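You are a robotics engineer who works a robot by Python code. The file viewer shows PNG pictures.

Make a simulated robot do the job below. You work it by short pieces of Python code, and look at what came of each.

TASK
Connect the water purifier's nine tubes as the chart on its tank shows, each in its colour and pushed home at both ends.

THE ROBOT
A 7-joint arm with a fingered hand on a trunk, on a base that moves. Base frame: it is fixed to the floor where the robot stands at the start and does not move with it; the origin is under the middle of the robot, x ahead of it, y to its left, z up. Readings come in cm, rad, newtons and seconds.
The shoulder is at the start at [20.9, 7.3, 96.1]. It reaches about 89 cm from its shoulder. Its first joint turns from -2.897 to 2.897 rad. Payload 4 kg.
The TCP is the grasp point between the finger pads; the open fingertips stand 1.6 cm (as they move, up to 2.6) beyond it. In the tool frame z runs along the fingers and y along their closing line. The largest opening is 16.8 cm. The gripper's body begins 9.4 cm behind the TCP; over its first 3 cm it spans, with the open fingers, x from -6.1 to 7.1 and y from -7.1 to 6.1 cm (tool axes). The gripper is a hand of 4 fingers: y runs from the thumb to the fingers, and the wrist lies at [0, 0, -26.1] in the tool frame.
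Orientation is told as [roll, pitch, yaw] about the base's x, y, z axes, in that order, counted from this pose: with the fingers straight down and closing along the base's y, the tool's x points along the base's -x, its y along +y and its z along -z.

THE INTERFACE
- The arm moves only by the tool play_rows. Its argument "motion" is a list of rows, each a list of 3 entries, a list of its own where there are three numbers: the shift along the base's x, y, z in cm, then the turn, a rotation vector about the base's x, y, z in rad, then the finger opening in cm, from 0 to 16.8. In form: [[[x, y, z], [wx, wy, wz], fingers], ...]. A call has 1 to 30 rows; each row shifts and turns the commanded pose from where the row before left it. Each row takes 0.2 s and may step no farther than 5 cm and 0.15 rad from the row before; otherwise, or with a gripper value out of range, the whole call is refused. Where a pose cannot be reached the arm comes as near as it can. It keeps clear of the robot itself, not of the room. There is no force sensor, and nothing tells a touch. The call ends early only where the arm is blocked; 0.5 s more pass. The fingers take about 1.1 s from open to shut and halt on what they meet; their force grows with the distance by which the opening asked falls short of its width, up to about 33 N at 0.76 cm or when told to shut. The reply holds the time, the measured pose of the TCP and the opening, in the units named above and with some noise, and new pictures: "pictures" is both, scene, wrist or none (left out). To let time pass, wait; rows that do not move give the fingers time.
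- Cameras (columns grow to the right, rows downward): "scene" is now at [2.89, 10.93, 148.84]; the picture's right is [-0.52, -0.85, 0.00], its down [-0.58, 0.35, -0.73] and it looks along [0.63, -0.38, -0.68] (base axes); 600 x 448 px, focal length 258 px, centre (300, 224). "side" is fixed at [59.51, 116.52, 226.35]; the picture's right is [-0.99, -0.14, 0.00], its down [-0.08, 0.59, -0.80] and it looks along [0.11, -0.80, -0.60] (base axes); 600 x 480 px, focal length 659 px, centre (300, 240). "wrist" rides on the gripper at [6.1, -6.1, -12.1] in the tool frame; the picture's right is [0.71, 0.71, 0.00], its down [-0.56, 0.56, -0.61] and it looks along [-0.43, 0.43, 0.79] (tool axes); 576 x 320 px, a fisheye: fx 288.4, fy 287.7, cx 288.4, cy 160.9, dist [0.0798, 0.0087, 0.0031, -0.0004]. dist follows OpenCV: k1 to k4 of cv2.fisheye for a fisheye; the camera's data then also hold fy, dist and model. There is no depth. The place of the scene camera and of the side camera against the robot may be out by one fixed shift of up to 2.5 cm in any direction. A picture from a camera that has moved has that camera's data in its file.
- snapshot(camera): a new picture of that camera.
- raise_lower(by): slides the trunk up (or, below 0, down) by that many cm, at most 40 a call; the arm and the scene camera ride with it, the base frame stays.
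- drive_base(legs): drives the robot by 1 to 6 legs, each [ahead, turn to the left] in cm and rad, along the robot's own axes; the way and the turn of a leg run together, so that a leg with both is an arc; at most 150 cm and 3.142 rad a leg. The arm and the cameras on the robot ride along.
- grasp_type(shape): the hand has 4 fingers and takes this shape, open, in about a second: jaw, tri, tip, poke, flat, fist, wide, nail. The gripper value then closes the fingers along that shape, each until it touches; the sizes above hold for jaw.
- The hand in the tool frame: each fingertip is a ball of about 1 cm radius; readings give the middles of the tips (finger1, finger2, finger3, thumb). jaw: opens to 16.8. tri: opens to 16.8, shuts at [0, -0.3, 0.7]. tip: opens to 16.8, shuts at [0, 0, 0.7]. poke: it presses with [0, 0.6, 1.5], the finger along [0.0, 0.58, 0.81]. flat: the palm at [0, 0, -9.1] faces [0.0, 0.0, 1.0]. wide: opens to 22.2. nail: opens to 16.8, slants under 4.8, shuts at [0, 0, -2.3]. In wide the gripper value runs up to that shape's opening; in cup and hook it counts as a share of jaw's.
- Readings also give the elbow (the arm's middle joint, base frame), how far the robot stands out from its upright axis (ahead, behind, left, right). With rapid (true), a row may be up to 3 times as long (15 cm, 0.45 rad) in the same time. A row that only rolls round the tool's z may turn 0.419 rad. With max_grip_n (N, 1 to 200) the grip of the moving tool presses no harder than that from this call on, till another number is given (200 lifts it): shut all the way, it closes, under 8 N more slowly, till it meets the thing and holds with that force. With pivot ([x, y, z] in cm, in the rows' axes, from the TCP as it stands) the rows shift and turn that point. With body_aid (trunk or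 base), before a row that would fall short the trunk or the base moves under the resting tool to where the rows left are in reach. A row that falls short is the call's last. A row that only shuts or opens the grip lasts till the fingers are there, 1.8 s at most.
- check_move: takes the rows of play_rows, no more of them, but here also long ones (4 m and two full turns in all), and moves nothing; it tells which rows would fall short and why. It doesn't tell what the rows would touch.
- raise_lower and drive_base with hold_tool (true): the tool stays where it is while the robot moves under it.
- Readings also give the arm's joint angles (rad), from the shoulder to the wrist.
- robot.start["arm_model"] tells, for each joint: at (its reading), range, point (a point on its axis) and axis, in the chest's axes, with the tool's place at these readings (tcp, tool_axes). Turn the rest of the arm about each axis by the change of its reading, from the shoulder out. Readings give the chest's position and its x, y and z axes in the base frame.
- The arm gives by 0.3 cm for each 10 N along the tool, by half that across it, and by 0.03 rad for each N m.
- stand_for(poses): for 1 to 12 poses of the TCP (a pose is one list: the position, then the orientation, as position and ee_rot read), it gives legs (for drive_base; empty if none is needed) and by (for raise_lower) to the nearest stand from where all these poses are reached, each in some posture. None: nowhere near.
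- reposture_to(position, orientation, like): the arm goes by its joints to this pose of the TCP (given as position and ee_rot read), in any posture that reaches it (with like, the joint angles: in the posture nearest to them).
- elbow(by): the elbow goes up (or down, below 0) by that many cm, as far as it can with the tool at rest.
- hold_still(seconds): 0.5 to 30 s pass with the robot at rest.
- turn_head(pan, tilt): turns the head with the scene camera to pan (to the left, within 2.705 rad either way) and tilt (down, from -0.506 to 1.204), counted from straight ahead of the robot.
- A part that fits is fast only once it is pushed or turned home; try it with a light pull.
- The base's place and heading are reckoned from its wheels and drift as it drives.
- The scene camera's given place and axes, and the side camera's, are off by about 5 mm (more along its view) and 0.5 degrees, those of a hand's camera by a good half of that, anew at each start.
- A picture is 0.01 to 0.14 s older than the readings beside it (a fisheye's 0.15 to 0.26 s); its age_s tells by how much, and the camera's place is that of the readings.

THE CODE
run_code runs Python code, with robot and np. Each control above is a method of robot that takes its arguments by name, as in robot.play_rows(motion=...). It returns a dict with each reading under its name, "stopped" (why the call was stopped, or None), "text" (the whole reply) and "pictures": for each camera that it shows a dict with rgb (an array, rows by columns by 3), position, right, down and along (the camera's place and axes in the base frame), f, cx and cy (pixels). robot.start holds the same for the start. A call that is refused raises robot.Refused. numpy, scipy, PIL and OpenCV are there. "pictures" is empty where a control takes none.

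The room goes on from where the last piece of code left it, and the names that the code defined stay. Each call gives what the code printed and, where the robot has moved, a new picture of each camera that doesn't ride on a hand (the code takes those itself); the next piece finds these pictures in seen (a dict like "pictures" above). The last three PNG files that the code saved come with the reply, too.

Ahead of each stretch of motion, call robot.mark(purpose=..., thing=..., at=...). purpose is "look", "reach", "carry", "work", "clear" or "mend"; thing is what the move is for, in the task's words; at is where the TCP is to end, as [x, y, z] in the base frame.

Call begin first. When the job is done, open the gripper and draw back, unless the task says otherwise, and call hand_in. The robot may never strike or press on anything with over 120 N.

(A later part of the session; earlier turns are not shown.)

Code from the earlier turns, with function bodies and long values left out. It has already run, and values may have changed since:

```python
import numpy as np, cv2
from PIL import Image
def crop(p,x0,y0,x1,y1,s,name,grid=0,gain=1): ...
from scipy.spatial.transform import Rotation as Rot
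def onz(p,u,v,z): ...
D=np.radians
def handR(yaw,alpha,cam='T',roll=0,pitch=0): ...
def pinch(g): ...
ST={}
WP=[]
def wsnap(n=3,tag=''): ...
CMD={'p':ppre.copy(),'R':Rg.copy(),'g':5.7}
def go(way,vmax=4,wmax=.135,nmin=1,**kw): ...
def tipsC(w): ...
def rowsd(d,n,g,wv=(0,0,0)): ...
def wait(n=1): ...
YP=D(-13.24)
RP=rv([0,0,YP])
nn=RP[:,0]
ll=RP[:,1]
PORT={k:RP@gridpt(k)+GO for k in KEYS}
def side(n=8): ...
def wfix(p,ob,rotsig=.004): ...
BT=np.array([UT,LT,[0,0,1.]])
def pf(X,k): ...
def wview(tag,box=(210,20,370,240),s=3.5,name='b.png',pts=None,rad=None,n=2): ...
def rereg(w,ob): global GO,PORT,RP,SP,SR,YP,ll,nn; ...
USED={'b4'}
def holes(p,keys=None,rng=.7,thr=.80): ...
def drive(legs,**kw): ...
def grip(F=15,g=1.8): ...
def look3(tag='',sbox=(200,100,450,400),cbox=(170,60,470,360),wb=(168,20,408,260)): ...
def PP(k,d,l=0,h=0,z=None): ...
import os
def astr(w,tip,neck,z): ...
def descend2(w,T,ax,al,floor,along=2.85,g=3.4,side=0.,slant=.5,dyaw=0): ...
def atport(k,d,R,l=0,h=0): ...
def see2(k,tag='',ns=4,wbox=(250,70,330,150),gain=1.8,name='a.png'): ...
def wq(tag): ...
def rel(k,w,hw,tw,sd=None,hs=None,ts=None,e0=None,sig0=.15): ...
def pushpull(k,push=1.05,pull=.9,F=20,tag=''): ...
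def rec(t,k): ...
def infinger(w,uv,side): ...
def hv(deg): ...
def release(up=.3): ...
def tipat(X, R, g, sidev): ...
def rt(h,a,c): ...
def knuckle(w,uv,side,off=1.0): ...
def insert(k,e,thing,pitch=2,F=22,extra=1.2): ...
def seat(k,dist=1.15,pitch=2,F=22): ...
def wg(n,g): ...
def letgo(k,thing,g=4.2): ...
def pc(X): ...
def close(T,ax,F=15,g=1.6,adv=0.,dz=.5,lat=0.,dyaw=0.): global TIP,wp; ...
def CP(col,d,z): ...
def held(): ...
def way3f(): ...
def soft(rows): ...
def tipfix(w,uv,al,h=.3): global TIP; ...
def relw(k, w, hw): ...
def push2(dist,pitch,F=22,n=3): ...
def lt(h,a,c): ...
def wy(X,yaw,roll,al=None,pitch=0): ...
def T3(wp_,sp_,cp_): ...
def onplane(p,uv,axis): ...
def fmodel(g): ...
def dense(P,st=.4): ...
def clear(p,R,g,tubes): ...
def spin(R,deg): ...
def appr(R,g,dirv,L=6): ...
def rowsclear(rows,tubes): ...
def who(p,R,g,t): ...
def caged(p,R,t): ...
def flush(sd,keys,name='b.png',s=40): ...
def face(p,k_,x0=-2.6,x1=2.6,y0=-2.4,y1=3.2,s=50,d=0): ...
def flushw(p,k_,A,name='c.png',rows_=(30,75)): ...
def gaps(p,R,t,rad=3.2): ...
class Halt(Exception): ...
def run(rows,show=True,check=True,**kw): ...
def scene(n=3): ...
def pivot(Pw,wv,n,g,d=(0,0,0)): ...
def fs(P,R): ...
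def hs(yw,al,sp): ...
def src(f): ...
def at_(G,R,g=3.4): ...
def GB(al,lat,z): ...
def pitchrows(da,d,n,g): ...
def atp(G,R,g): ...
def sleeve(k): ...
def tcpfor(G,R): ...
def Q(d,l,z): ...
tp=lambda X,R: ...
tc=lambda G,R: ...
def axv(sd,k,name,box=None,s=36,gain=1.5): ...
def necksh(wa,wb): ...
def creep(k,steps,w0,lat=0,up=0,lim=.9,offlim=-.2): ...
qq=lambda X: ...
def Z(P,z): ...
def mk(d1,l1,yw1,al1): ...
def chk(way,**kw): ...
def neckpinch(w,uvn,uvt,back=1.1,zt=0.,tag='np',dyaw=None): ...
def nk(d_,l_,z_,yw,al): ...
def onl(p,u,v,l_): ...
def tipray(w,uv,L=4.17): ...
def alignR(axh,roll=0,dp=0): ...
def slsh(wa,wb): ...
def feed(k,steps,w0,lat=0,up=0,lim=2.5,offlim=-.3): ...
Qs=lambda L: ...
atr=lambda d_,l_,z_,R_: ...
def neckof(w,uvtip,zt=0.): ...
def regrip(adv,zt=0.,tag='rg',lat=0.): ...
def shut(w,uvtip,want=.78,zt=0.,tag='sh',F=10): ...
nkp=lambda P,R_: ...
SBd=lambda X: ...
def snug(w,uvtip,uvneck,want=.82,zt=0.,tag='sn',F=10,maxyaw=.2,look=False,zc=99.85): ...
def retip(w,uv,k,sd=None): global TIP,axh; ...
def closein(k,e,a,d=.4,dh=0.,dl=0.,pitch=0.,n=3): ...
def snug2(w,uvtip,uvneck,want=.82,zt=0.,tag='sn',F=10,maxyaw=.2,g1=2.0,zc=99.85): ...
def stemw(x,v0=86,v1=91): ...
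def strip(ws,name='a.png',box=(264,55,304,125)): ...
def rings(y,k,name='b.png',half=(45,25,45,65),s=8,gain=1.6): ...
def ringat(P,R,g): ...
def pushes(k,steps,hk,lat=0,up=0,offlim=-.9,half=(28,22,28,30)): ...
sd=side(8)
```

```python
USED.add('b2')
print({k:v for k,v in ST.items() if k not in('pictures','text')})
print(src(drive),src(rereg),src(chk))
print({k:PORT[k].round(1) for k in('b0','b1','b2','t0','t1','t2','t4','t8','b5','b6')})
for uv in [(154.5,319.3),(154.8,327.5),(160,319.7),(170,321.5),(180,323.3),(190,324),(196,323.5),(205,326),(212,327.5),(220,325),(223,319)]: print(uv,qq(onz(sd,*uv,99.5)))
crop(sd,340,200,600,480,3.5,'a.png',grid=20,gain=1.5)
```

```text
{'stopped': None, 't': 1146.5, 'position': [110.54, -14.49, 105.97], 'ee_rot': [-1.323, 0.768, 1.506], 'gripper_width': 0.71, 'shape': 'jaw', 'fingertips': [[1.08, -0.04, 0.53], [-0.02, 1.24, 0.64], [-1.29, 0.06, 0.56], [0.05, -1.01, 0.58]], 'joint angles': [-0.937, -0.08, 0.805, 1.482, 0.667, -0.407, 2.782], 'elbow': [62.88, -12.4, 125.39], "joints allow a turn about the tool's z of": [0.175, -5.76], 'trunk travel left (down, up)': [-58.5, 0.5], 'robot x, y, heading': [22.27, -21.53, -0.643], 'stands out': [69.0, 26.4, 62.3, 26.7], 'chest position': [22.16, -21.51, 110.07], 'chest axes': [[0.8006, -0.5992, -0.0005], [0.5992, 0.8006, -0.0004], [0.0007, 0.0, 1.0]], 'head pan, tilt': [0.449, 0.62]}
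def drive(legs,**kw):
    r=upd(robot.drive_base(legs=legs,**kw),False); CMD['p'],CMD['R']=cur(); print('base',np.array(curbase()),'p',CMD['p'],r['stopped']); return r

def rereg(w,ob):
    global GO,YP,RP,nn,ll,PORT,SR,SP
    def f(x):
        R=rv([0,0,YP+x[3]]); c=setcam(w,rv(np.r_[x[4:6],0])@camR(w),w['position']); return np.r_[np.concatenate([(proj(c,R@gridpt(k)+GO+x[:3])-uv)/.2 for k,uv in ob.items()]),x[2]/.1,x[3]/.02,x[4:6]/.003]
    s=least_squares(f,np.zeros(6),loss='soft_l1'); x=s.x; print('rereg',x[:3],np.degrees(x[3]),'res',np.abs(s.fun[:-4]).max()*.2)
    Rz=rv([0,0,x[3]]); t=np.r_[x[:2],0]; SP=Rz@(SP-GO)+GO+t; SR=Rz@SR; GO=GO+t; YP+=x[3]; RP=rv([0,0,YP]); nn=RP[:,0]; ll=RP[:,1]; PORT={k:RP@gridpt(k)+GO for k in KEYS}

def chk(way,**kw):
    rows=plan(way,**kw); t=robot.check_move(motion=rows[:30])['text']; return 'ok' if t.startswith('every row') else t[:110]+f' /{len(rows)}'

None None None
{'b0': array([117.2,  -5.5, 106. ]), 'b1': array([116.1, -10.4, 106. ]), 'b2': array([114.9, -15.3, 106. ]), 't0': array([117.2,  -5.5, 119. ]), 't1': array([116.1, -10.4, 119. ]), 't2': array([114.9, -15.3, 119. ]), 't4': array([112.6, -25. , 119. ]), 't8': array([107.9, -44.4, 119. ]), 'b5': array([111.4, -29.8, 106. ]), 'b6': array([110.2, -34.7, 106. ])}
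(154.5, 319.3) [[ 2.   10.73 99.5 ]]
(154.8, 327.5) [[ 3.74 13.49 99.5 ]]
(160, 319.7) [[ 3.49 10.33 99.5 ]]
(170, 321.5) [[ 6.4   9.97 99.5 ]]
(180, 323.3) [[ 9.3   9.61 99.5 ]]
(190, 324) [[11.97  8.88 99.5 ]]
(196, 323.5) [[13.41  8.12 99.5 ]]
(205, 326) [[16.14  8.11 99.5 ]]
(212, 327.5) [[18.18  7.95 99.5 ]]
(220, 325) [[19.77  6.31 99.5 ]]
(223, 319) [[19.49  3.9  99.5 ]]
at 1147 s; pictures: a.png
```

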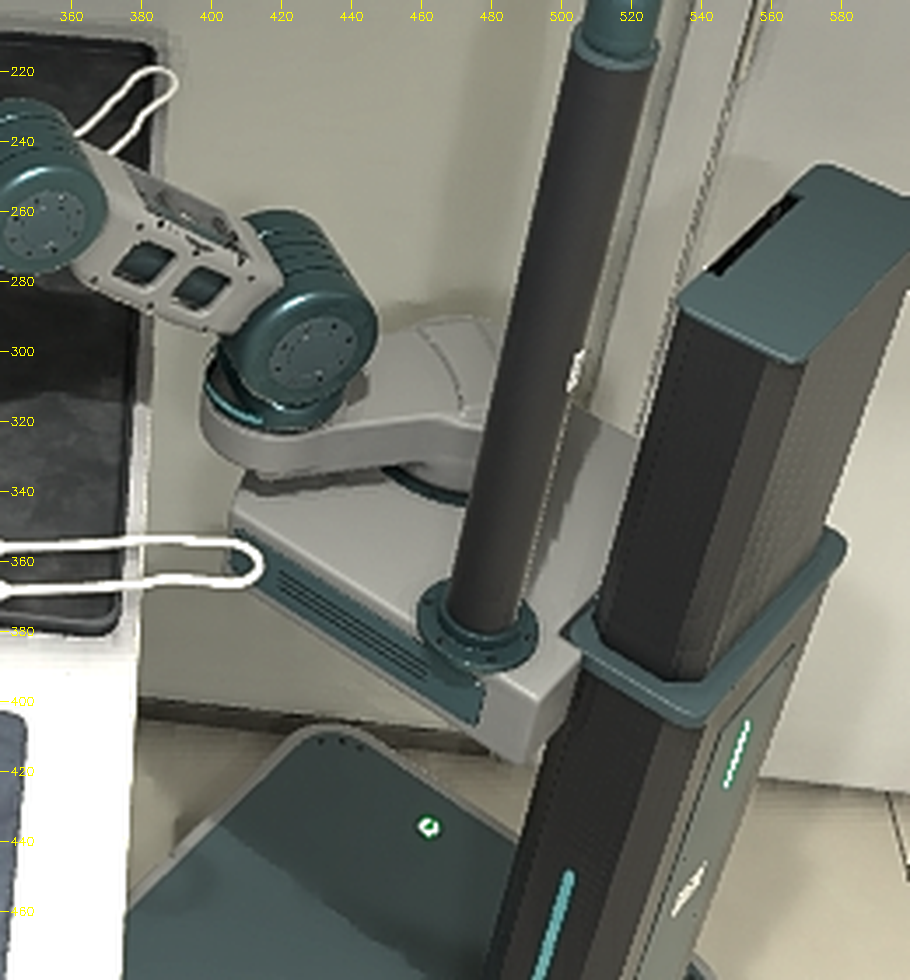

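```python
print(robot.start['arm_model']); print({k:v for k,v in robot.start.items() if k in('chest position','stands out','joint angles','robot x, y, heading')})
for nm,uv in (('linkend',(398,318)),('linkend_low',(400,325)),('plate corner top',(407,343)),('plate corner low',(405,358)),('plate back',(490,398)),('plate back low',(488,417)),('base corner',(432,408))):
    print(nm,[onz(sd,*uv,z).round(1).tolist() for z in (88,92,96,100,104)] if nm!='base corner' else [onz(sd,*uv,z).round(1).tolist() for z in (10,15,20,25)])
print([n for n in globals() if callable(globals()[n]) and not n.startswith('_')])
```

```text
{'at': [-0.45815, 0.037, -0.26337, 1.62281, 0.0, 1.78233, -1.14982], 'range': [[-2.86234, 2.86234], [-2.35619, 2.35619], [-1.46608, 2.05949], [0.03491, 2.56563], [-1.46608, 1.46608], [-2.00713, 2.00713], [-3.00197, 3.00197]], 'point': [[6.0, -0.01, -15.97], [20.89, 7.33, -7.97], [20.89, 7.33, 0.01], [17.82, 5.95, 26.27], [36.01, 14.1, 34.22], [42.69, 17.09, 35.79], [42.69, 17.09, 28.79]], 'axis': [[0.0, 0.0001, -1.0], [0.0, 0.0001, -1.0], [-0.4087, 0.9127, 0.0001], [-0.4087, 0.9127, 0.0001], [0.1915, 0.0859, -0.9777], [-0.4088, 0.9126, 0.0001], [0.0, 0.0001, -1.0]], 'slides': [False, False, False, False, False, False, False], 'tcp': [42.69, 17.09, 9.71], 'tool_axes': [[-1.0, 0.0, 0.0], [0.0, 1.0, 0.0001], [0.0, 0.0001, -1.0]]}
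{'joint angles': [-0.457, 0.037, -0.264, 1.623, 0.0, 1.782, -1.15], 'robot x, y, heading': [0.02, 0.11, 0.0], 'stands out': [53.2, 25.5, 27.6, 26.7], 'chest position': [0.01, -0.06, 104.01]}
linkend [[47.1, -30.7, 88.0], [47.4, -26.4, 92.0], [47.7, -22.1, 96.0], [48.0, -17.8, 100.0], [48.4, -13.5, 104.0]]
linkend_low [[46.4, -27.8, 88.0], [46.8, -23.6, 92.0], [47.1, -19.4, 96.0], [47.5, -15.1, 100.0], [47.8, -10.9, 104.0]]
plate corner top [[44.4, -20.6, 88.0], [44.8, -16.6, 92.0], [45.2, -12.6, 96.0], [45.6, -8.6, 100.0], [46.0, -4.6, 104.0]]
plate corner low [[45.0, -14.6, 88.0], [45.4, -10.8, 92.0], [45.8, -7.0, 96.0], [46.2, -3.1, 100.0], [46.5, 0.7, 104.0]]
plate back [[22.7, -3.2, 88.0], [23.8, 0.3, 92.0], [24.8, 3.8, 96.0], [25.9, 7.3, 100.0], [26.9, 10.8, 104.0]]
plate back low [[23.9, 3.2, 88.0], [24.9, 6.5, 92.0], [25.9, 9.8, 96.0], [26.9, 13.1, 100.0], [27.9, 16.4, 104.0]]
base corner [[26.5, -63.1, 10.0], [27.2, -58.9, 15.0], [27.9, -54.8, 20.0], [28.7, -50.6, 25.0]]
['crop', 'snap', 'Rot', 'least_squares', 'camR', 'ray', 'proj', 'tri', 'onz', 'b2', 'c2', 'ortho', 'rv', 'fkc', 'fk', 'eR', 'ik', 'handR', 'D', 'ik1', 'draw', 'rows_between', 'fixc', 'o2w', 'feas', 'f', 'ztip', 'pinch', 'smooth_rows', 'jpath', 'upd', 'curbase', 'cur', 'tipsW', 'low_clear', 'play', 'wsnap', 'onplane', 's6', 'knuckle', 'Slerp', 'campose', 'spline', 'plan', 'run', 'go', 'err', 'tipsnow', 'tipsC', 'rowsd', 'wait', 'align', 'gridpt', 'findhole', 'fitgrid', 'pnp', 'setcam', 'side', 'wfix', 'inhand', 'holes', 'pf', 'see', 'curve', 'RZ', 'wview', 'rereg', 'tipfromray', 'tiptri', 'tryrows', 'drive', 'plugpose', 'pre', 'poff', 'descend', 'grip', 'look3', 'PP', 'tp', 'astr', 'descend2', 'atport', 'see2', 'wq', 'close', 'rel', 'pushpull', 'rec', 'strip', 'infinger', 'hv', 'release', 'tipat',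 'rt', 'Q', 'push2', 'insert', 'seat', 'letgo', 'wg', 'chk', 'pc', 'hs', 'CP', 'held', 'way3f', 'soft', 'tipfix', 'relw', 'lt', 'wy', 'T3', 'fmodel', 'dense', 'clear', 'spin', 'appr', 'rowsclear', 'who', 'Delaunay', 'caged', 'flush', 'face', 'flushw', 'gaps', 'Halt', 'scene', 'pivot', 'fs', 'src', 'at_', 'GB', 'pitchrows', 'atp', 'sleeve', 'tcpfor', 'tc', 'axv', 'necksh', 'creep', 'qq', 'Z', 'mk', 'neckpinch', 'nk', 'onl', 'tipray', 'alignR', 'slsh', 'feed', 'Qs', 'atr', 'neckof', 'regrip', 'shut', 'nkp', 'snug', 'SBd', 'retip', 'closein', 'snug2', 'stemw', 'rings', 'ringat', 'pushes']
at 1147 s; pictures: none, as the robot has not moved
```

```python
def reach(p,R,via=None):
    rows=[]; pp,RR=CMD['p'],CMD['R']
    for p_,R_ in ([via] if via else [])+[(p,R)]:
        rows.append([[float(x) for x in p_-pp],[float(x) for x in Rot.from_matrix(R_@RR.T).as_rotvec()],3.4]); pp,RR=p_,R_
    t=robot.check_move(motion=rows)['text']; return 'ok' if t.startswith('every row') else t[:130]
Tn=BT.T@np.array([-.8+4.05*np.sin(D(45)),0,1.2+4.05*np.cos(D(45))])
for k in ('t1','t2','t0','b0','b1','t4'):
    for ro in (0,20,35,50):
        R=handR(YP,D(46),roll=D(ro)); print(k,ro,reach(PORT[k]+1.8*nn-R@Tn,R))
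```

```text
t1 0 would fall short: row 1 (row 1: the arm can't take that pose from this posture; short by 5.8 cm and 0.227 rad; no clear posture re
t1 20 would fall short: row 1 (row 1: the arm can't take that pose from this posture; short by 3.1 cm and 0.14 rad; no clear posture rea
t1 35 would fall short: row 1 (row 1: joint 7 at its end (1 is at the shoulder); short by 2.0 cm and 0.122 rad; no clear posture reaches
t1 50 would fall short: row 1 (row 1: joint 7 at its end (1 is at the shoulder); short by 4.6 cm and 0.332 rad; another posture of the a
t2 0 would fall short: row 1 (row 1: the arm can't take that pose from this posture; short by 4.4 cm and 0.175 rad; no clear posture re
t2 20 would fall short: row 1 (row 1: the arm can't take that pose from this posture; short by 1.7 cm and 0.087 rad; no clear posture re
t2 35 would fall short: row 1 (row 1: joint 7 at its end (1 is at the shoulder); short by 2.0 cm and 0.122 rad; no clear posture reaches
t2 50 would fall short: row 1 (row 1: joint 7 at its end (1 is at the shoulder); short by 4.3 cm and 0.314 rad; another posture of the a
t0 0 would fall short: row 1 (row 1: the arm can't take that pose from this posture; short by 7.7 cm and 0.262 rad; no clear posture re
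t0 20 would fall short: row 1 (row 1: the arm can't take that pose from this posture; short by 5.3 cm and 0.209 rad; no clear posture re
t0 35 would fall short: row 1 (row 1: joint 7 at its end (1 is at the shoulder); short by 2.7 cm and 0.14 rad; no clear posture reaches 
t0 50 would fall short: row 1 (row 1: joint 7 at its end (1 is at the shoulder); short by 5.6 cm and 0.349 rad; no clear posture reaches
b0 0 would fall short: row 1 (row 1: the arm can't take that pose from this posture; short by 3.5 cm and 0.209 rad; no clear posture re
b0 20 would fall short: row 1 (row 1: the arm can't take that pose from this posture; short by 0.8 cm and 0.052 rad; no clear posture re
b0 35 would fall short: row 1 (row 1: joint 7 at its end (1 is at the shoulder); short by 1.1 cm and 0.105 rad; no clear posture reaches
b0 50 would fall short: row 1 (row 1: joint 7 at its end (1 is at the shoulder); short by 2.6 cm and 0.297 rad; another posture of the a
b1 0 would fall short: row 1 (row 1: the arm can't take that pose from this posture; short by 1.2 cm and 0.122 rad; no clear posture re
b1 20 ok
b1 35 would fall short: row 1 (row 1: joint 7 at its end (1 is at the shoulder); short by 0.4 cm and 0.087 rad; another posture of the a
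b1 50 would fall short: row 1 (row 1: joint 7 at its end (1 is at the shoulder); short by 1.1 cm and 0.262 rad; another posture of the a
t4 0 would fall short: row 1 (row 1: the arm can't take that pose from this posture; short by 2.4 cm and 0.087 rad; no clear posture re
t4 20 ok
t4 35 would fall short: row 1 (row 1: joint 7 at its end (1 is at the shoulder); short by 2.3 cm and 0.105 rad; another posture of the a
t4 50 would fall short: row 1 (row 1: joint 7 at its end (1 is at the shoulder); short by 4.6 cm and 0.279 rad; another posture of the a
at 1147 s; pictures: scene, side
```

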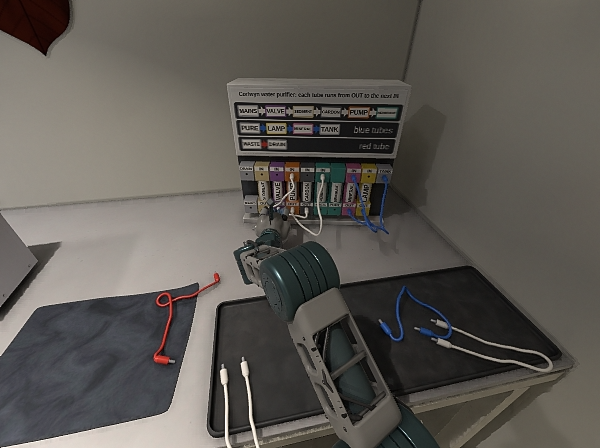

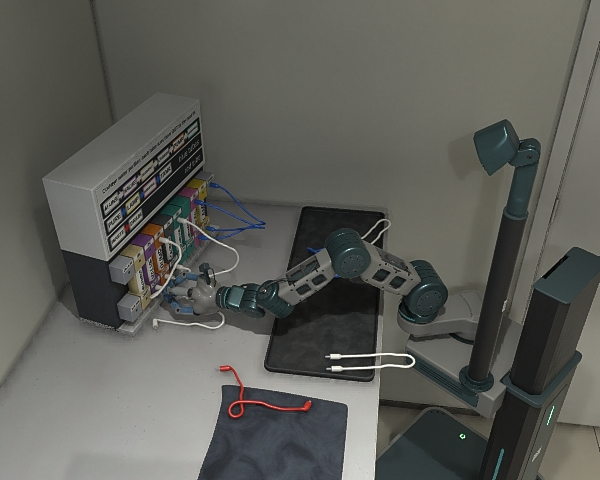

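```python
for k in ('t1',):
  for ro in (15,22,28):
    for al in (42,39,36,33):
        R=handR(YP,D(al),roll=D(ro)); Rn=handR(YP,D(45),roll=D(ro))
        print(k,ro,al,reach(PORT[k]+.6*nn-R@Tn,R)[:125])
```

```text
t1 15 42 would fall short: row 1 (row 1: the arm can't take that pose from this posture; short by 2.4 cm and 0.105 rad; no clear postu
t1 15 39 would fall short: row 1 (row 1: the arm can't take that pose from this posture; short by 1.4 cm and 0.052 rad; no clear postu
t1 15 36 would fall short: row 1 (row 1: the arm can't take that pose from this posture; short by 0.5 cm and 0.017 rad; no clear postu
t1 15 33 ok
t1 22 42 would fall short: row 1 (row 1: the arm can't take that pose from this posture; short by 0.9 cm and 0.035 rad; no clear postu
t1 22 39 ok
t1 22 36 ok
t1 22 33 ok
t1 28 42 ok
t1 28 39 ok
t1 28 36 ok
t1 28 33 ok
at 1147 s; pictures: scene, side
```

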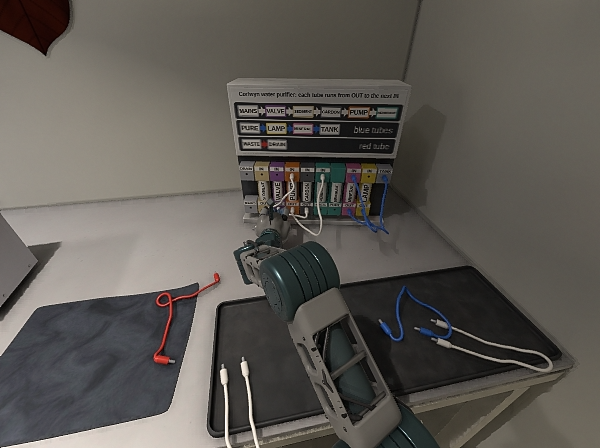

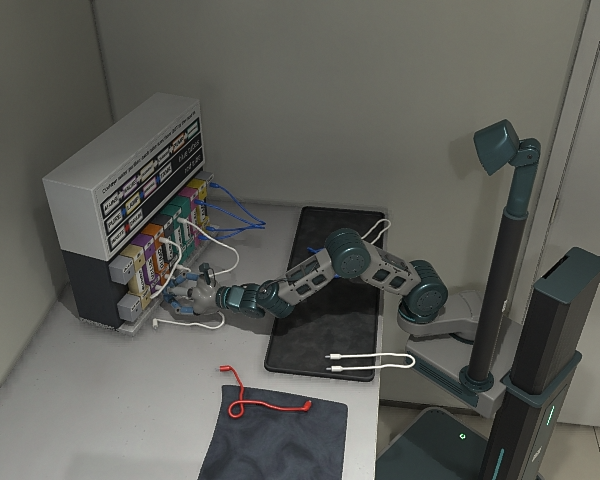

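```python
robot.mark(purpose='reach',thing='white tube, loose end',at=[float(x) for x in Q(8.3,10.2,102)])
R0=CMD['R']; run(rowsd(-nn*.1,1,3.0),show=False,check=False)
R1=handR(YP+D(2),D(25)); R2=handR(YP+D(5),D(38)); R3=handR(YP+D(7),D(43))
go([(at_(Q(7.0,5.4,107.3),R1),R1,3.4),(at_(Q(9.0,8.3,107.6),R2),R2,3.4),(at_(Q(8.8,10.2,104.0),R3),R3,3.4),(at_(Q(8.3,10.3,101.6),R3),R3,3.4)],vmax=2.2,wmax=.11)
w=wview('l1',box=(200,0,380,220),s=4); print(qq(tipsC(w)))
sd=side(8); crop(sd,135,270,250,350,9,'a.png',grid=10,gain=1.2)
```

```text
t 1150.8 p [108.72, -8.58, 103.4] e [-0.643, 0.546, 2.054] g 3.46 q [-0.908, -0.086, 0.784, 1.084, 0.386, 0.483, 2.505] chest [22.05, -21.3, 110.04]  
[[  5.51   8.34 104.42]
 [  8.1    8.17 101.64]
 [  8.56  11.81 101.65]
 [  6.1   12.04 104.45]]
at 1151 s; pictures: scene, side, b.png, a.png
```

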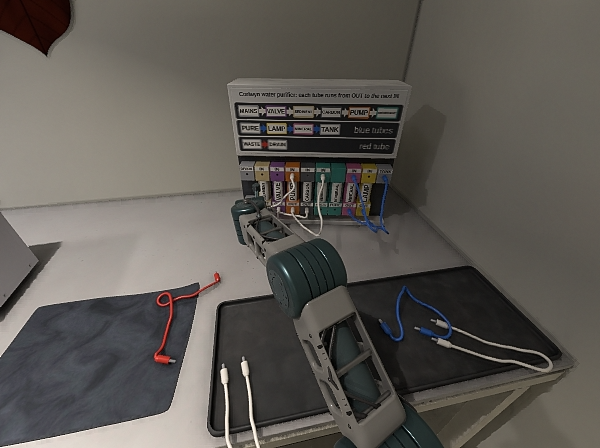

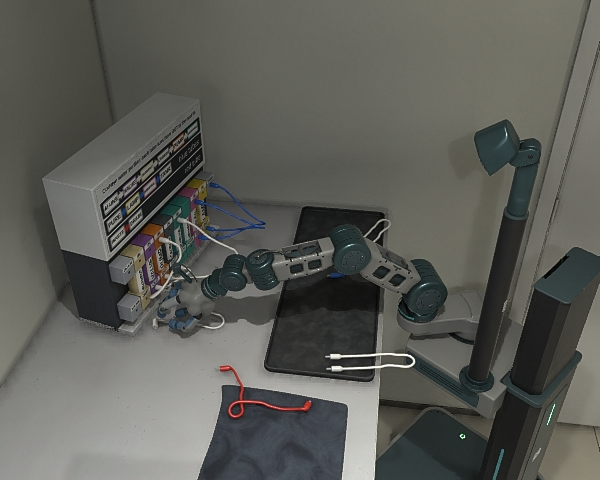

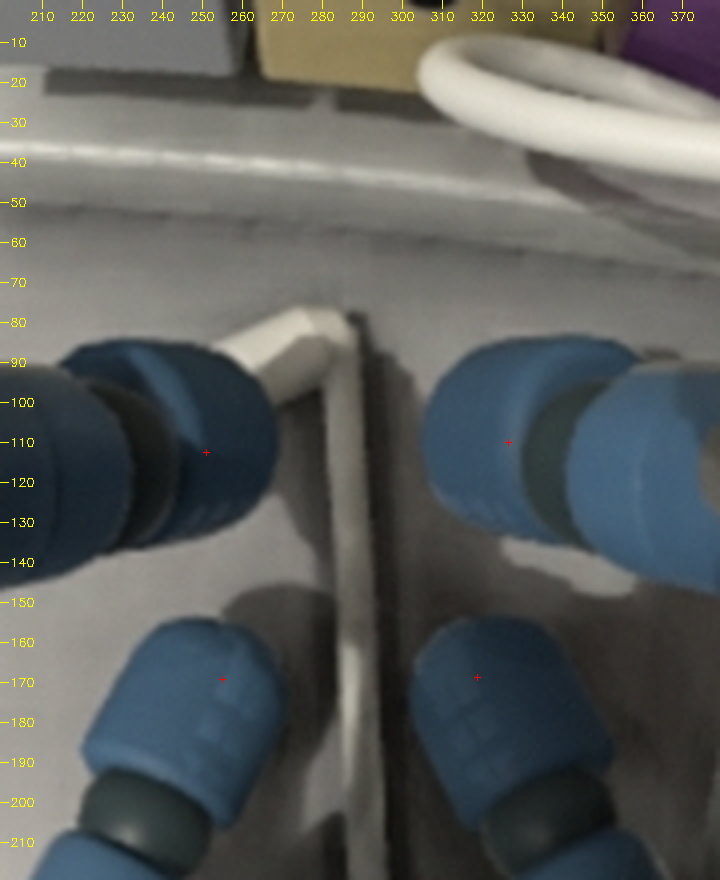

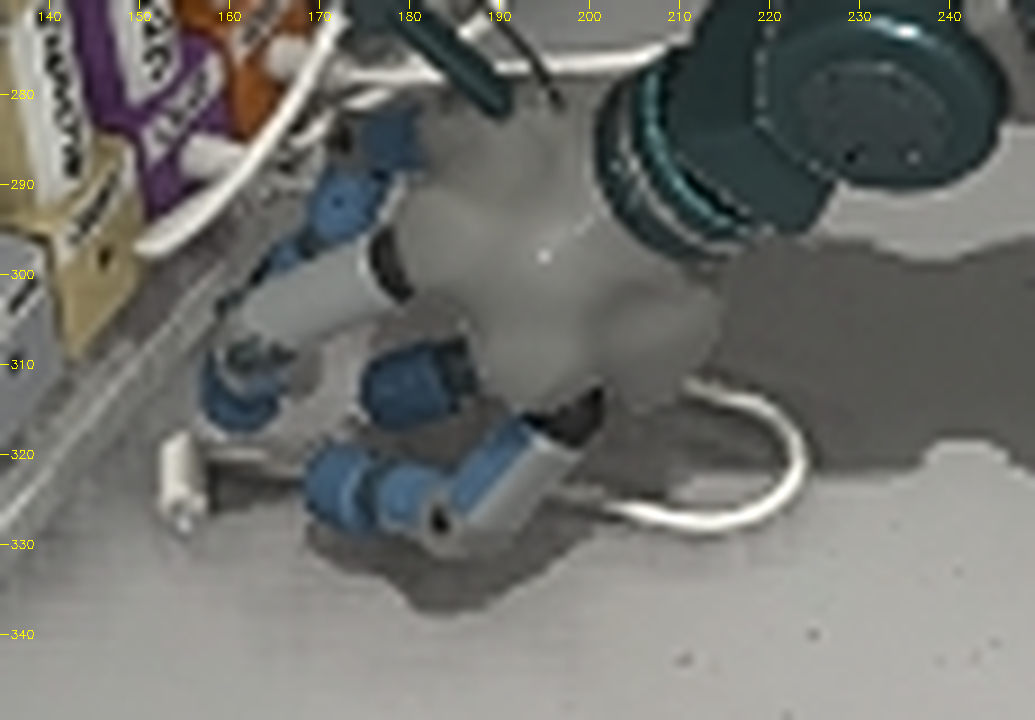

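```python
N=onz(w,284.5,82,99.6); G=onz(w,287.3,150,99.45); print(qq(N),qq(G))
def tubepinch(w,G,zt=0.,F=10):
    R=CMD['R']; g0=CMD['g']; off=(w['pt']+w['Rt']@pinch(g0))-(CMD['p']+R@pinch(g0)); off[2]=0
    p1=at_(Z(G-off,100.1+zt),R,g0); p2=at_(Z(G-off,99.86+zt),R,.5); d0=p1-CMD['p']; d=p2-p1
    run(rowsd(d0*[.75,.75,.4],1,g0)+rowsd(d0*[.25,.25,.6],1,g0)+rowsd(d*.6,1,2.0)+rowsd(d*.4,1,.5)+wg(3,.5),max_grip_n=F,show=False,check=False); held(); return G-off
G0=tubepinch(w,G)
robot.mark(purpose='carry',thing='white tube: lay the loose plug out straight',at=[float(x) for x in Q(12,17,100)])
R4=handR(YP+D(14),D(43)); R5=handR(YP+D(22),D(43))
go([(at_(Q(7.8,11.5,102.5),R4,.5),R4,.5),(at_(Q(8.5,14.0,105.3),R5,.5),R5,.5)],vmax=1.6,wmax=.07,show=False); run(wait(1),show=False); held()
w=wview('l2',box=(200,0,380,220),s=4)
sd=side(8); crop(sd,135,270,250,350,9,'a.png',grid=10,gain=1.2)
```

```text
[[ 2.07 10.92 99.6 ]] [[ 6.79 10.16 99.45]]
t 1152.3 d 1.77 g 1.25
t 1154.7 d 1.71 g 1.1
at 1157 s; pictures: scene, side, b.png, a.png
```

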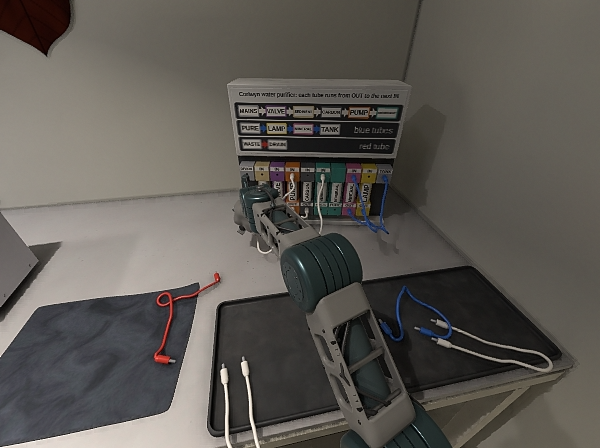

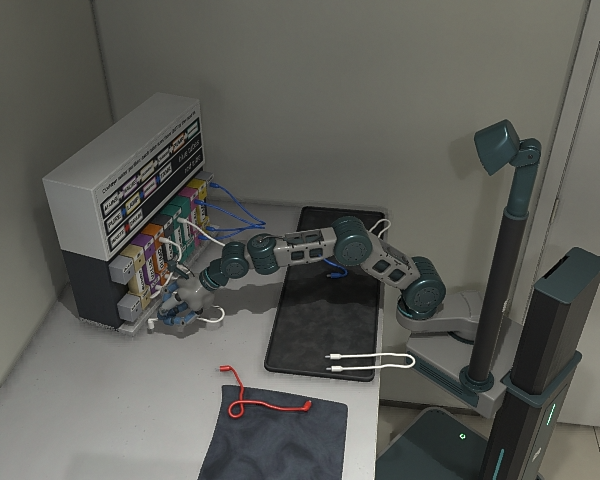

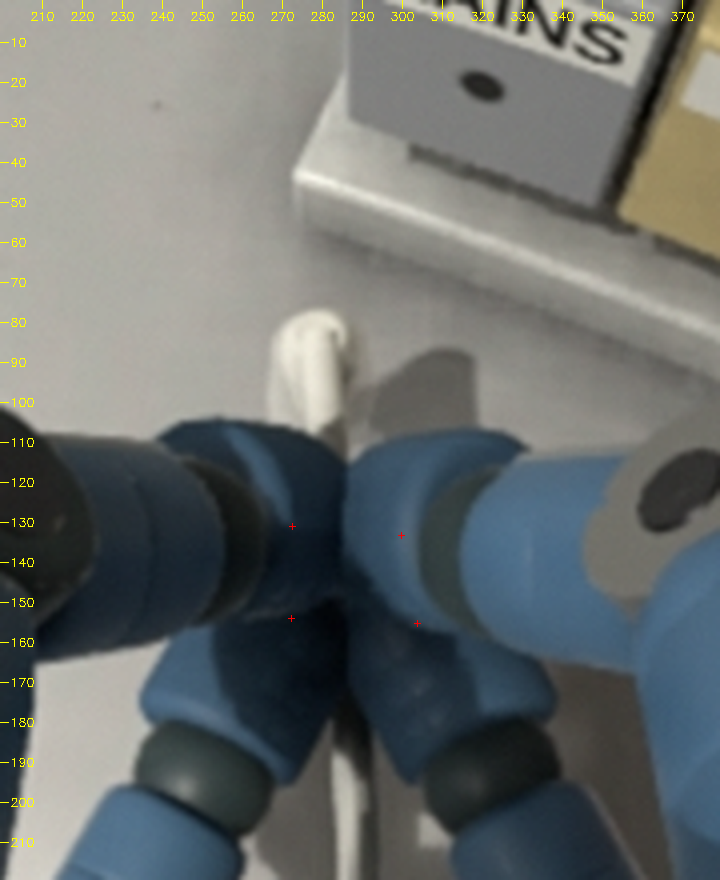

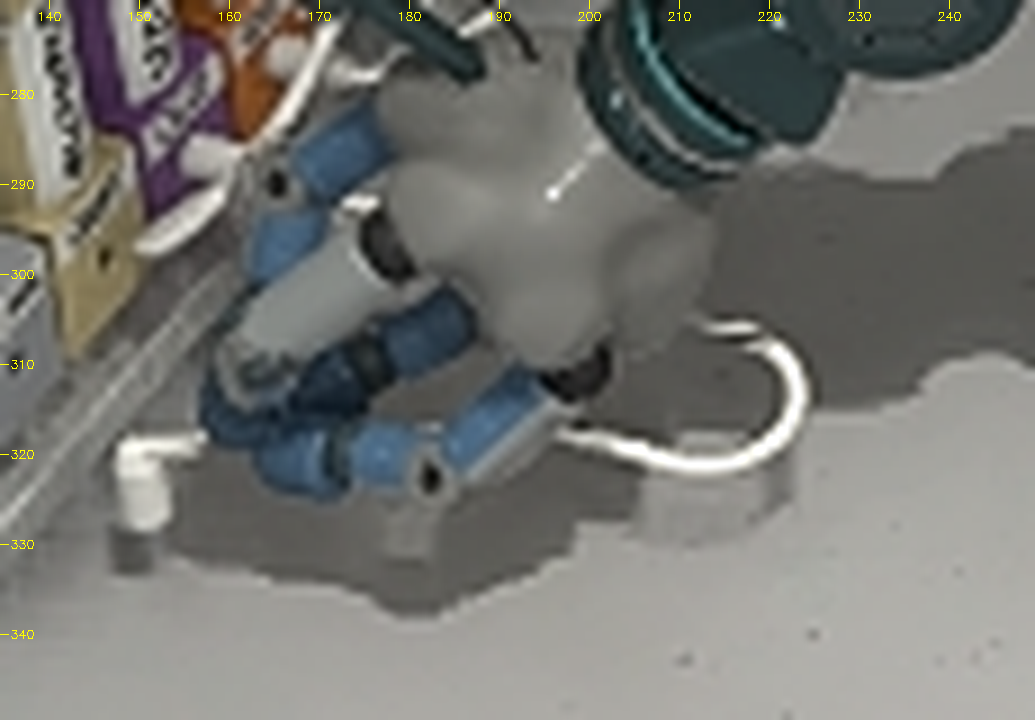

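```python
def hd(h): return RP@np.array([np.cos(D(h)),np.sin(D(h)),0])
def layback(P0,h,R,zt=0.,first=None,z0=104.1,extra=.6):
    a=hd(h); way=[] if first is None else list(first)
    way+=[(at_(Z(P0,z0+.5+zt),R,.5),R,.5)]
    for b,z in ((.5,z0-.3),(2.0,z0-.9),(3.5,101.7),(4.1+extra,99.95)): way.append((at_(Z(P0-b*a,z+zt),R,.5),R,.5))
    go(way,vmax=1.5,wmax=.07,show=False); run(wait(1),show=False); held()
R6=handR(YP+D(35),D(43))
layback(Q(8.0,19.2,0),35,R6)
w=wview('l3',box=(200,0,380,220),s=4)
sd=side(8); crop(sd,125,280,240,360,9,'a.png',grid=10,gain=1.2)
```

```text
t 1162.3 d 1.71 g 1.1
at 1164 s; pictures: scene, side, b.png, a.png
```

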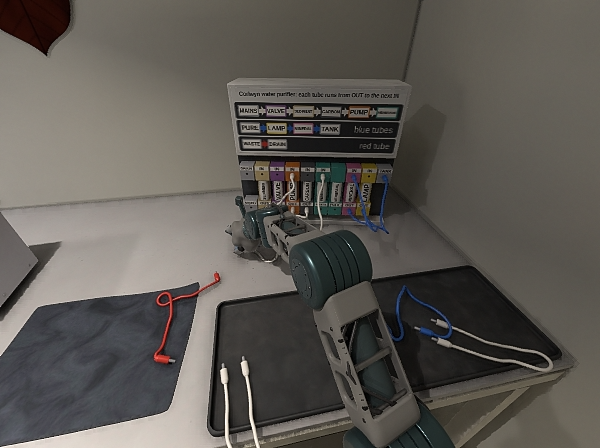

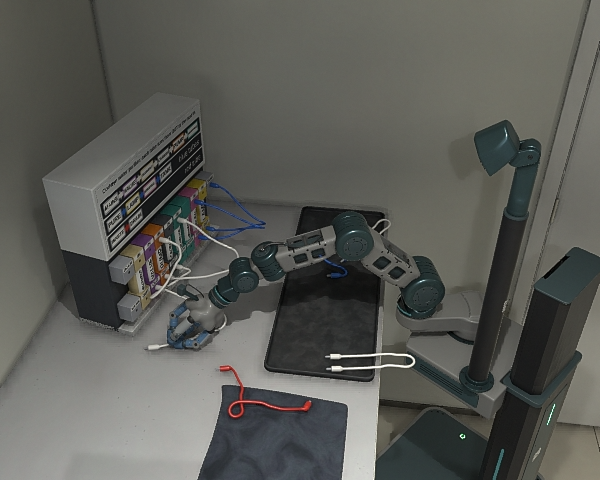

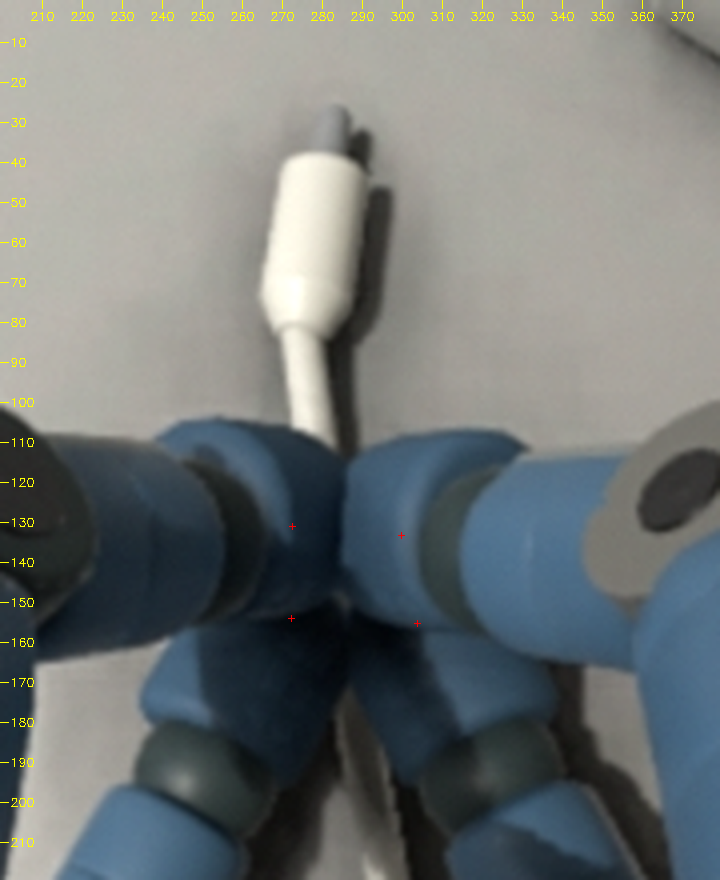

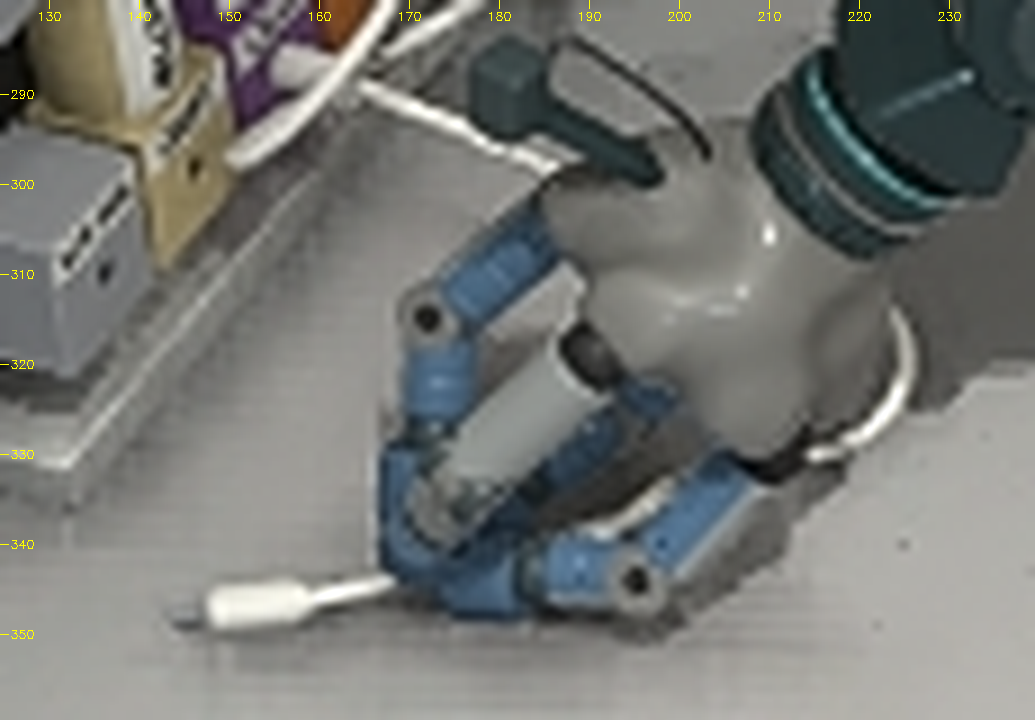

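```python
N=onz(w,275,82,99.6); print(qq(N))
robot.mark(purpose='reach',thing='white tube plug (neck)',at=[float(x) for x in Z(N,101)])
R=CMD['R']; P0=CMD['p']+R@pinch(.5); off=tipsC(w)[1:3].mean(0)-P0; off[2]=0
run(rowsd(at_(Z(P0,100.1),R,3.4)-CMD['p'],2,3.4),show=False,check=False)
go([(at_(Z(P0+hd(35)*.5,101.2),R),R,3.4),(at_(Z(N-hd(35)*1.3-off,101.4),R),R,3.4)],vmax=1.6,show=False)
w=wview('l4',box=(210,30,370,220),s=4.5)
sd=side(8); crop(sd,125,280,240,360,9,'a.png',grid=10,gain=1.2)
```

```text
[[ 8.62 19.32 99.6 ]]
at 1167 s; pictures: scene, side, b.png, a.png
```

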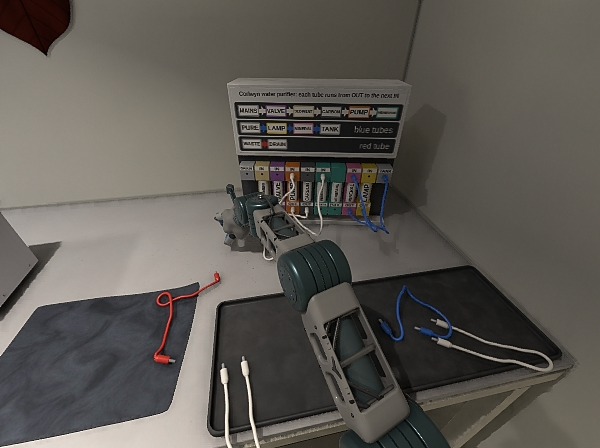

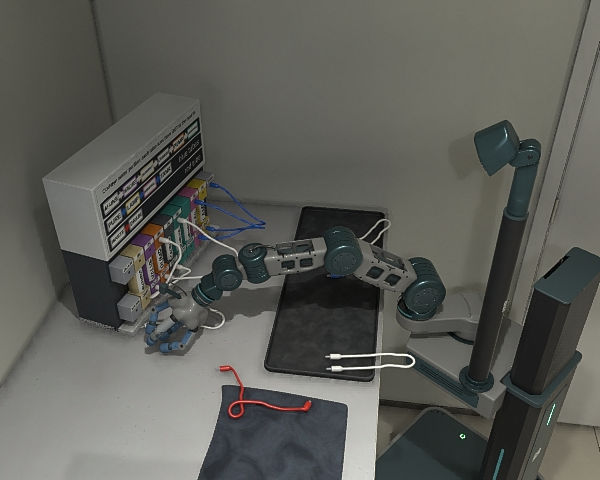

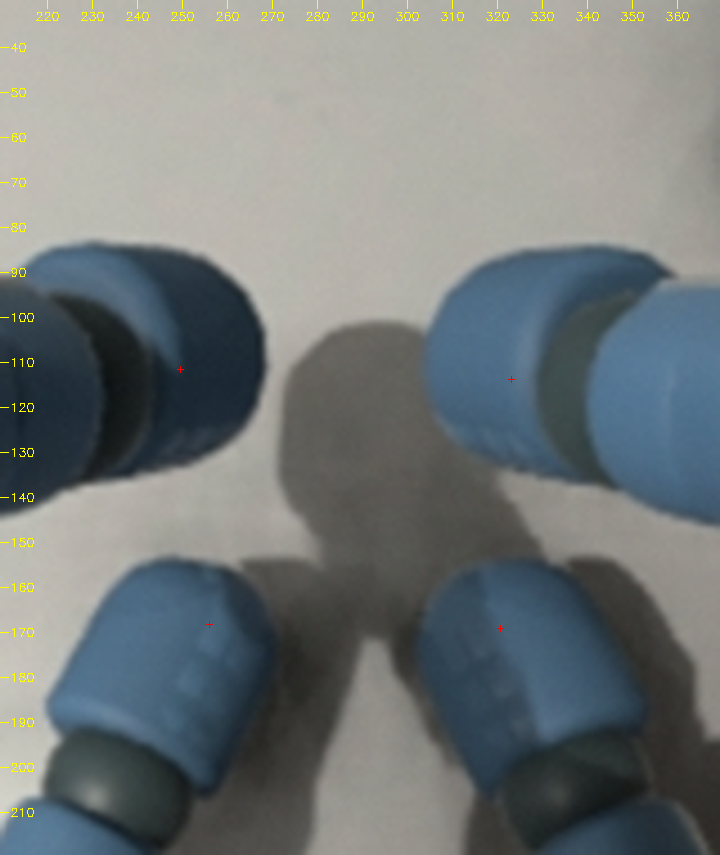

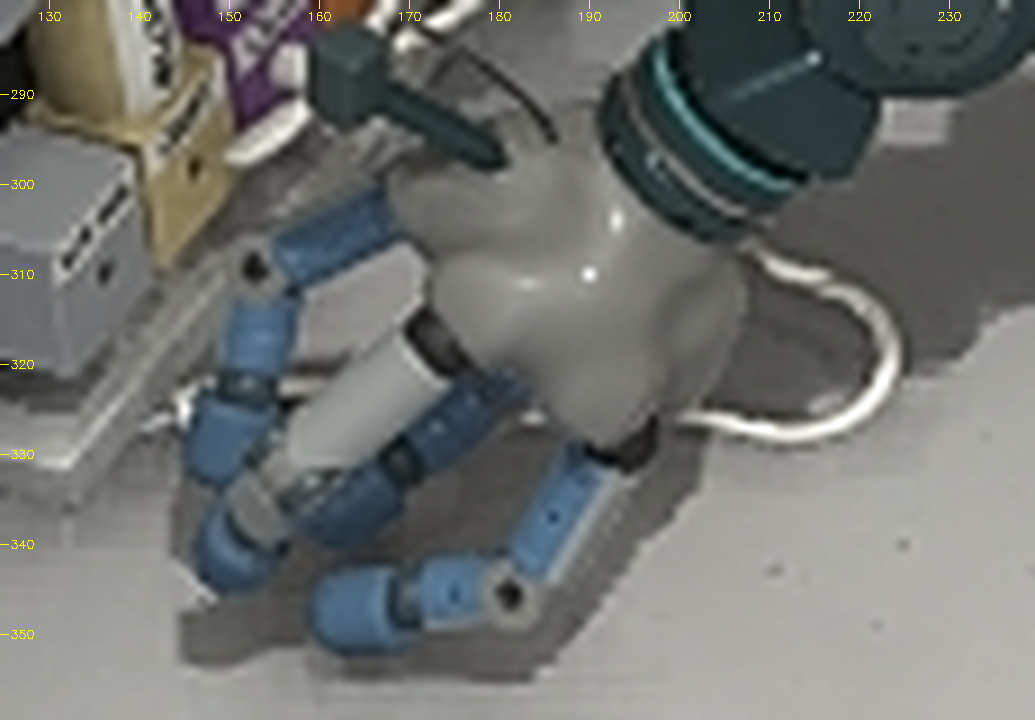

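```python
Image.fromarray(cv2.resize(np.clip(w['rgb']*1.4,0,255).astype(np.uint8),None,fx=2,fy=2,interpolation=cv2.INTER_CUBIC)).save('a.png')
crop(sd,130,305,200,345,14,'b.png',grid=5,gain=1.3)
i=[k for k,x in enumerate(WP) if x['tag']=='b2pre'][0]
print([(k,x['tag'],qq(x['pt']).round(1).tolist()) for k,x in list(enumerate(WP))[i-60:i]])
```

```text
[(383, 'h13', [[14.7, 4.7, 104.3]]), (384, 'h14', [[15.1, 4.6, 102.5]]), (385, 'h15', [[15.1, 4.6, 102.5]]), (386, 'i1', [[16.1, 6.7, 103.2]]), (387, 'i2', [[16.0, 7.3, 101.1]]), (388, 'i3', [[4.3, 5.8, 103.4]]), (389, 'i3b', [[4.3, 5.8, 103.4]]), (390, 'i4', [[6.9, 6.0, 104.4]]), (391, 'i4b', [[6.9, 6.0, 104.4]]), (392, 'pre t5', [[6.1, -10.5, 120.5]]), (393, 'near t5', [[5.3, -10.2, 120.2]]), (394, 'e6', [[5.3, -10.2, 120.2]]), (395, 'feed', [[5.0, -10.4, 120.4]]), (396, 'feed', [[4.7, -10.2, 120.5]]), (397, 'feed', [[4.6, -10.2, 120.4]]), (398, 'feed', [[4.3, -10.1, 120.5]]), (399, 'feed', [[4.1, -10.1, 120.5]]), (400, 'feed', [[3.8, -10.2, 120.6]]), (401, 'feed', [[3.8, -10.1, 120.4]]), (402, 'e7', [[3.8, -10.1, 120.4]]), (403, 'e8', [[4.0, -10.3, 120.5]]), (404, 'feed', [[3.9, -10.4, 120.4]]), (405, 'feed', [[3.6, -10.2, 120.6]]), (406, 'pull', [[4.0, -10.4, 120.4]]), (407, 'after', [[7.1, -10.3, 123.5]]), (408, 'j1', [[6.3, 6.4, 109.9]]), (409, 'j2', [[3.0, 6.4, 109.3]]), (410, 'j3', [[11.8, 4.1, 109.3]]), (411, 'j4', [[14.0, -2.9, 110.5]]), (412, 'j5', [[20.8, -1.4, 113.2]]), (413, 'j6', [[6.6, 7.8, 109.6]]), (414, 'j7', [[4.7, 7.5, 108.3]]), (415, 'j8', [[3.5, 7.8, 107.5]]), (416, 'j9', [[2.1, 6.5, 104.3]]), (417, 'j10', [[10.7, 6.6, 109.2]]), (418, 'j11', [[5.1, 7.0, 108.6]]), (419, 'j12', [[2.7, 6.4, 106.2]]), (420, 'j13', [[10.7, 6.2, 112.0]]), (421, 'k1', [[42.7, -53.0, 103.9]]), (422, 'k2', [[42.8, -52.2, 101.5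]]), (423, 'k3', [[42.6, -52.1, 106.4]]), (424, 'k4', [[42.1, -52.4, 101.7]]), (425, 'k5', [[41.6, -52.5, 101.7]]), (426, 'k6', [[41.2, -52.8, 102.4]]), (427, 'k7', [[40.2, -52.7, 102.3]]), (428, 'k8', [[40.7, -52.3, 101.5]]), (429, 'k9', [[40.4, -52.4, 106.2]]), (430, 'k10', [[31.4, -41.0, 134.5]]), (431, 'k11', [[13.0, 14.8, 130.1]]), (432, 'k12', [[12.2, 3.6, 106.2]]), (433, 'k13', [[10.7, 5.0, 102.1]]), (434, 'k14', [[10.7, 5.0, 102.1]]), (435, 'k15', [[10.9, 5.3, 101.1]]), (436, 'pre b2', [[7.0, 4.8, 107.3]]), (437, 'k16', [[7.0, 4.8, 107.3]]), (438, 'k17', [[10.6, 5.5, 103.4]]), (439, 'k18', [[10.3, 5.6, 101.2]]), (440, 'k19', [[10.5, 5.5, 102.6]]), (441, 'pre b2', [[6.0, 4.8, 107.1]]), (442, 'near b2', [[5.1, 4.7, 106.8]])]
at 1167 s; pictures: a.png, b.png
```

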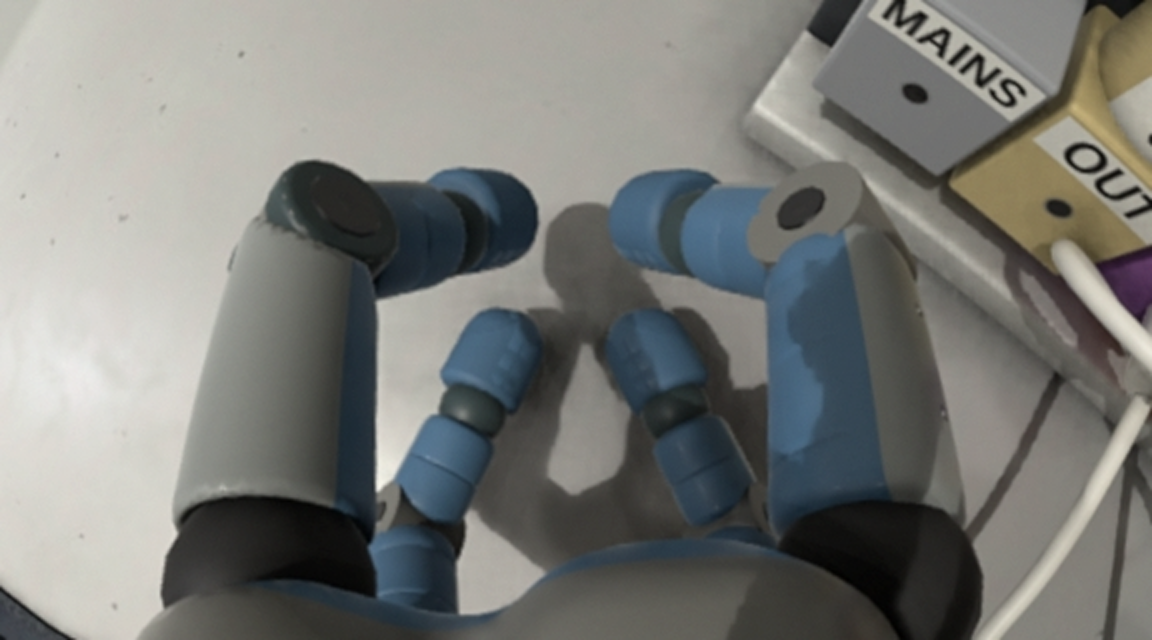

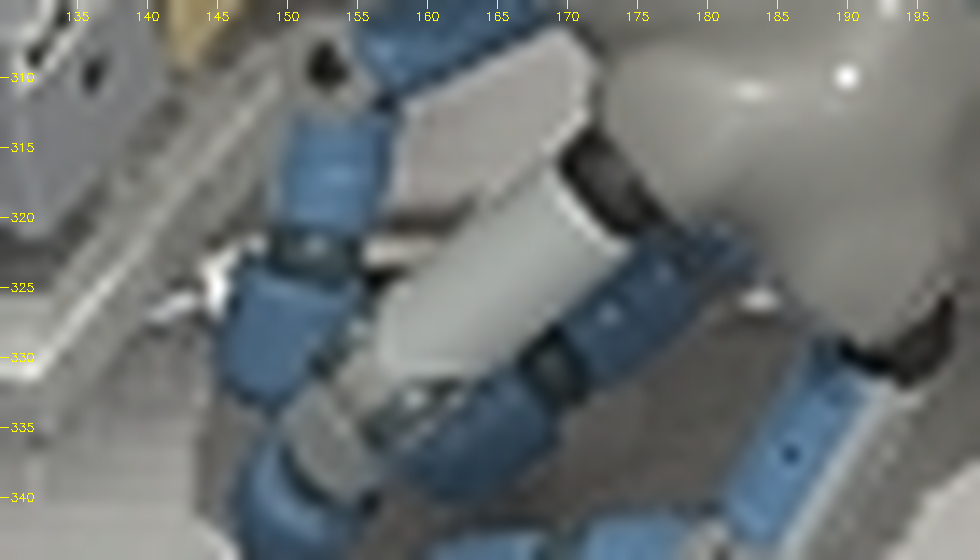

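```python
ims=[]
for k in range(372,392):
    x=WP[k]; z=RP.T@x['Rt'][:,2]; print(k,x['tag'],qq(x['pt']).round(1).tolist(),'head',np.degrees(np.arctan2(z[1],z[0])).round(),'al',np.degrees(-np.arcsin(z[2])).round(),x['st']['gripper_width'],x['st']['t'])
    im=np.clip(x['rgb'][:,100:476]*1.4,0,255).astype(np.uint8).copy(); cv2.putText(im,x['tag'],(4,20),0,.7,(255,255,0),2); ims.append(cv2.resize(im,None,fx=.8,fy=.8))
Image.fromarray(np.vstack([np.hstack(ims[i:i+5]) for i in range(0,20,5)])).save('a.png')
```

```text
372 h2 [[12.6, 2.2, 104.8]] head -25.0 al 42.0 0.88 944.0
373 h3 [[12.2, 2.8, 109.2]] head 42.0 al 39.0 0.87 949.3
374 h4 [[14.9, -0.7, 102.5]] head 41.0 al 42.0 3.95 953.1
375 h5 [[7.3, 5.5, 102.6]] head 34.0 al 44.0 3.95 955.3
376 h6 [[7.3, 7.8, 102.2]] head 36.0 al 44.0 3.44 957.0
377 h7 [[6.8, 6.6, 102.7]] head 32.0 al 44.0 3.42 959.3
378 h8 [[6.8, 6.6, 102.8]] head 32.0 al 44.0 3.42 959.3
379 h9 [[6.3, 5.2, 102.8]] head 25.0 al 44.0 3.42 961.7
380 h10 [[5.9, 6.0, 102.0]] head 25.0 al 44.0 3.42 962.7
381 h11 [[6.5, 5.4, 101.0]] head 25.0 al 44.0 1.3 963.7
382 h12 [[14.4, 4.8, 105.9]] head 19.0 al 72.0 0.72 971.4
383 h13 [[14.7, 4.7, 104.3]] head 19.0 al 72.0 0.71 975.5
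384 h14 [[15.1, 4.6, 102.5]] head 20.0 al 72.0 2.01 976.9
385 h15 [[15.1, 4.6, 102.5]] head 20.0 al 72.0 2.01 976.9
386 i1 [[16.1, 6.7, 103.2]] head 68.0 al 45.0 3.34 979.6
387 i2 [[16.0, 7.3, 101.1]] head 75.0 al 44.0 0.82 981.3
388 i3 [[4.3, 5.8, 103.4]] head 8.0 al 44.0 0.77 986.2
389 i3b [[4.3, 5.8, 103.4]] head 8.0 al 44.0 0.77 986.2
390 i4 [[6.9, 6.0, 104.4]] head 8.0 al 44.0 0.77 987.7
391 i4b [[6.9, 6.0, 104.4]] head 8.0 al 44.0 0.77 987.7
at 1167 s; pictures: a.png
```

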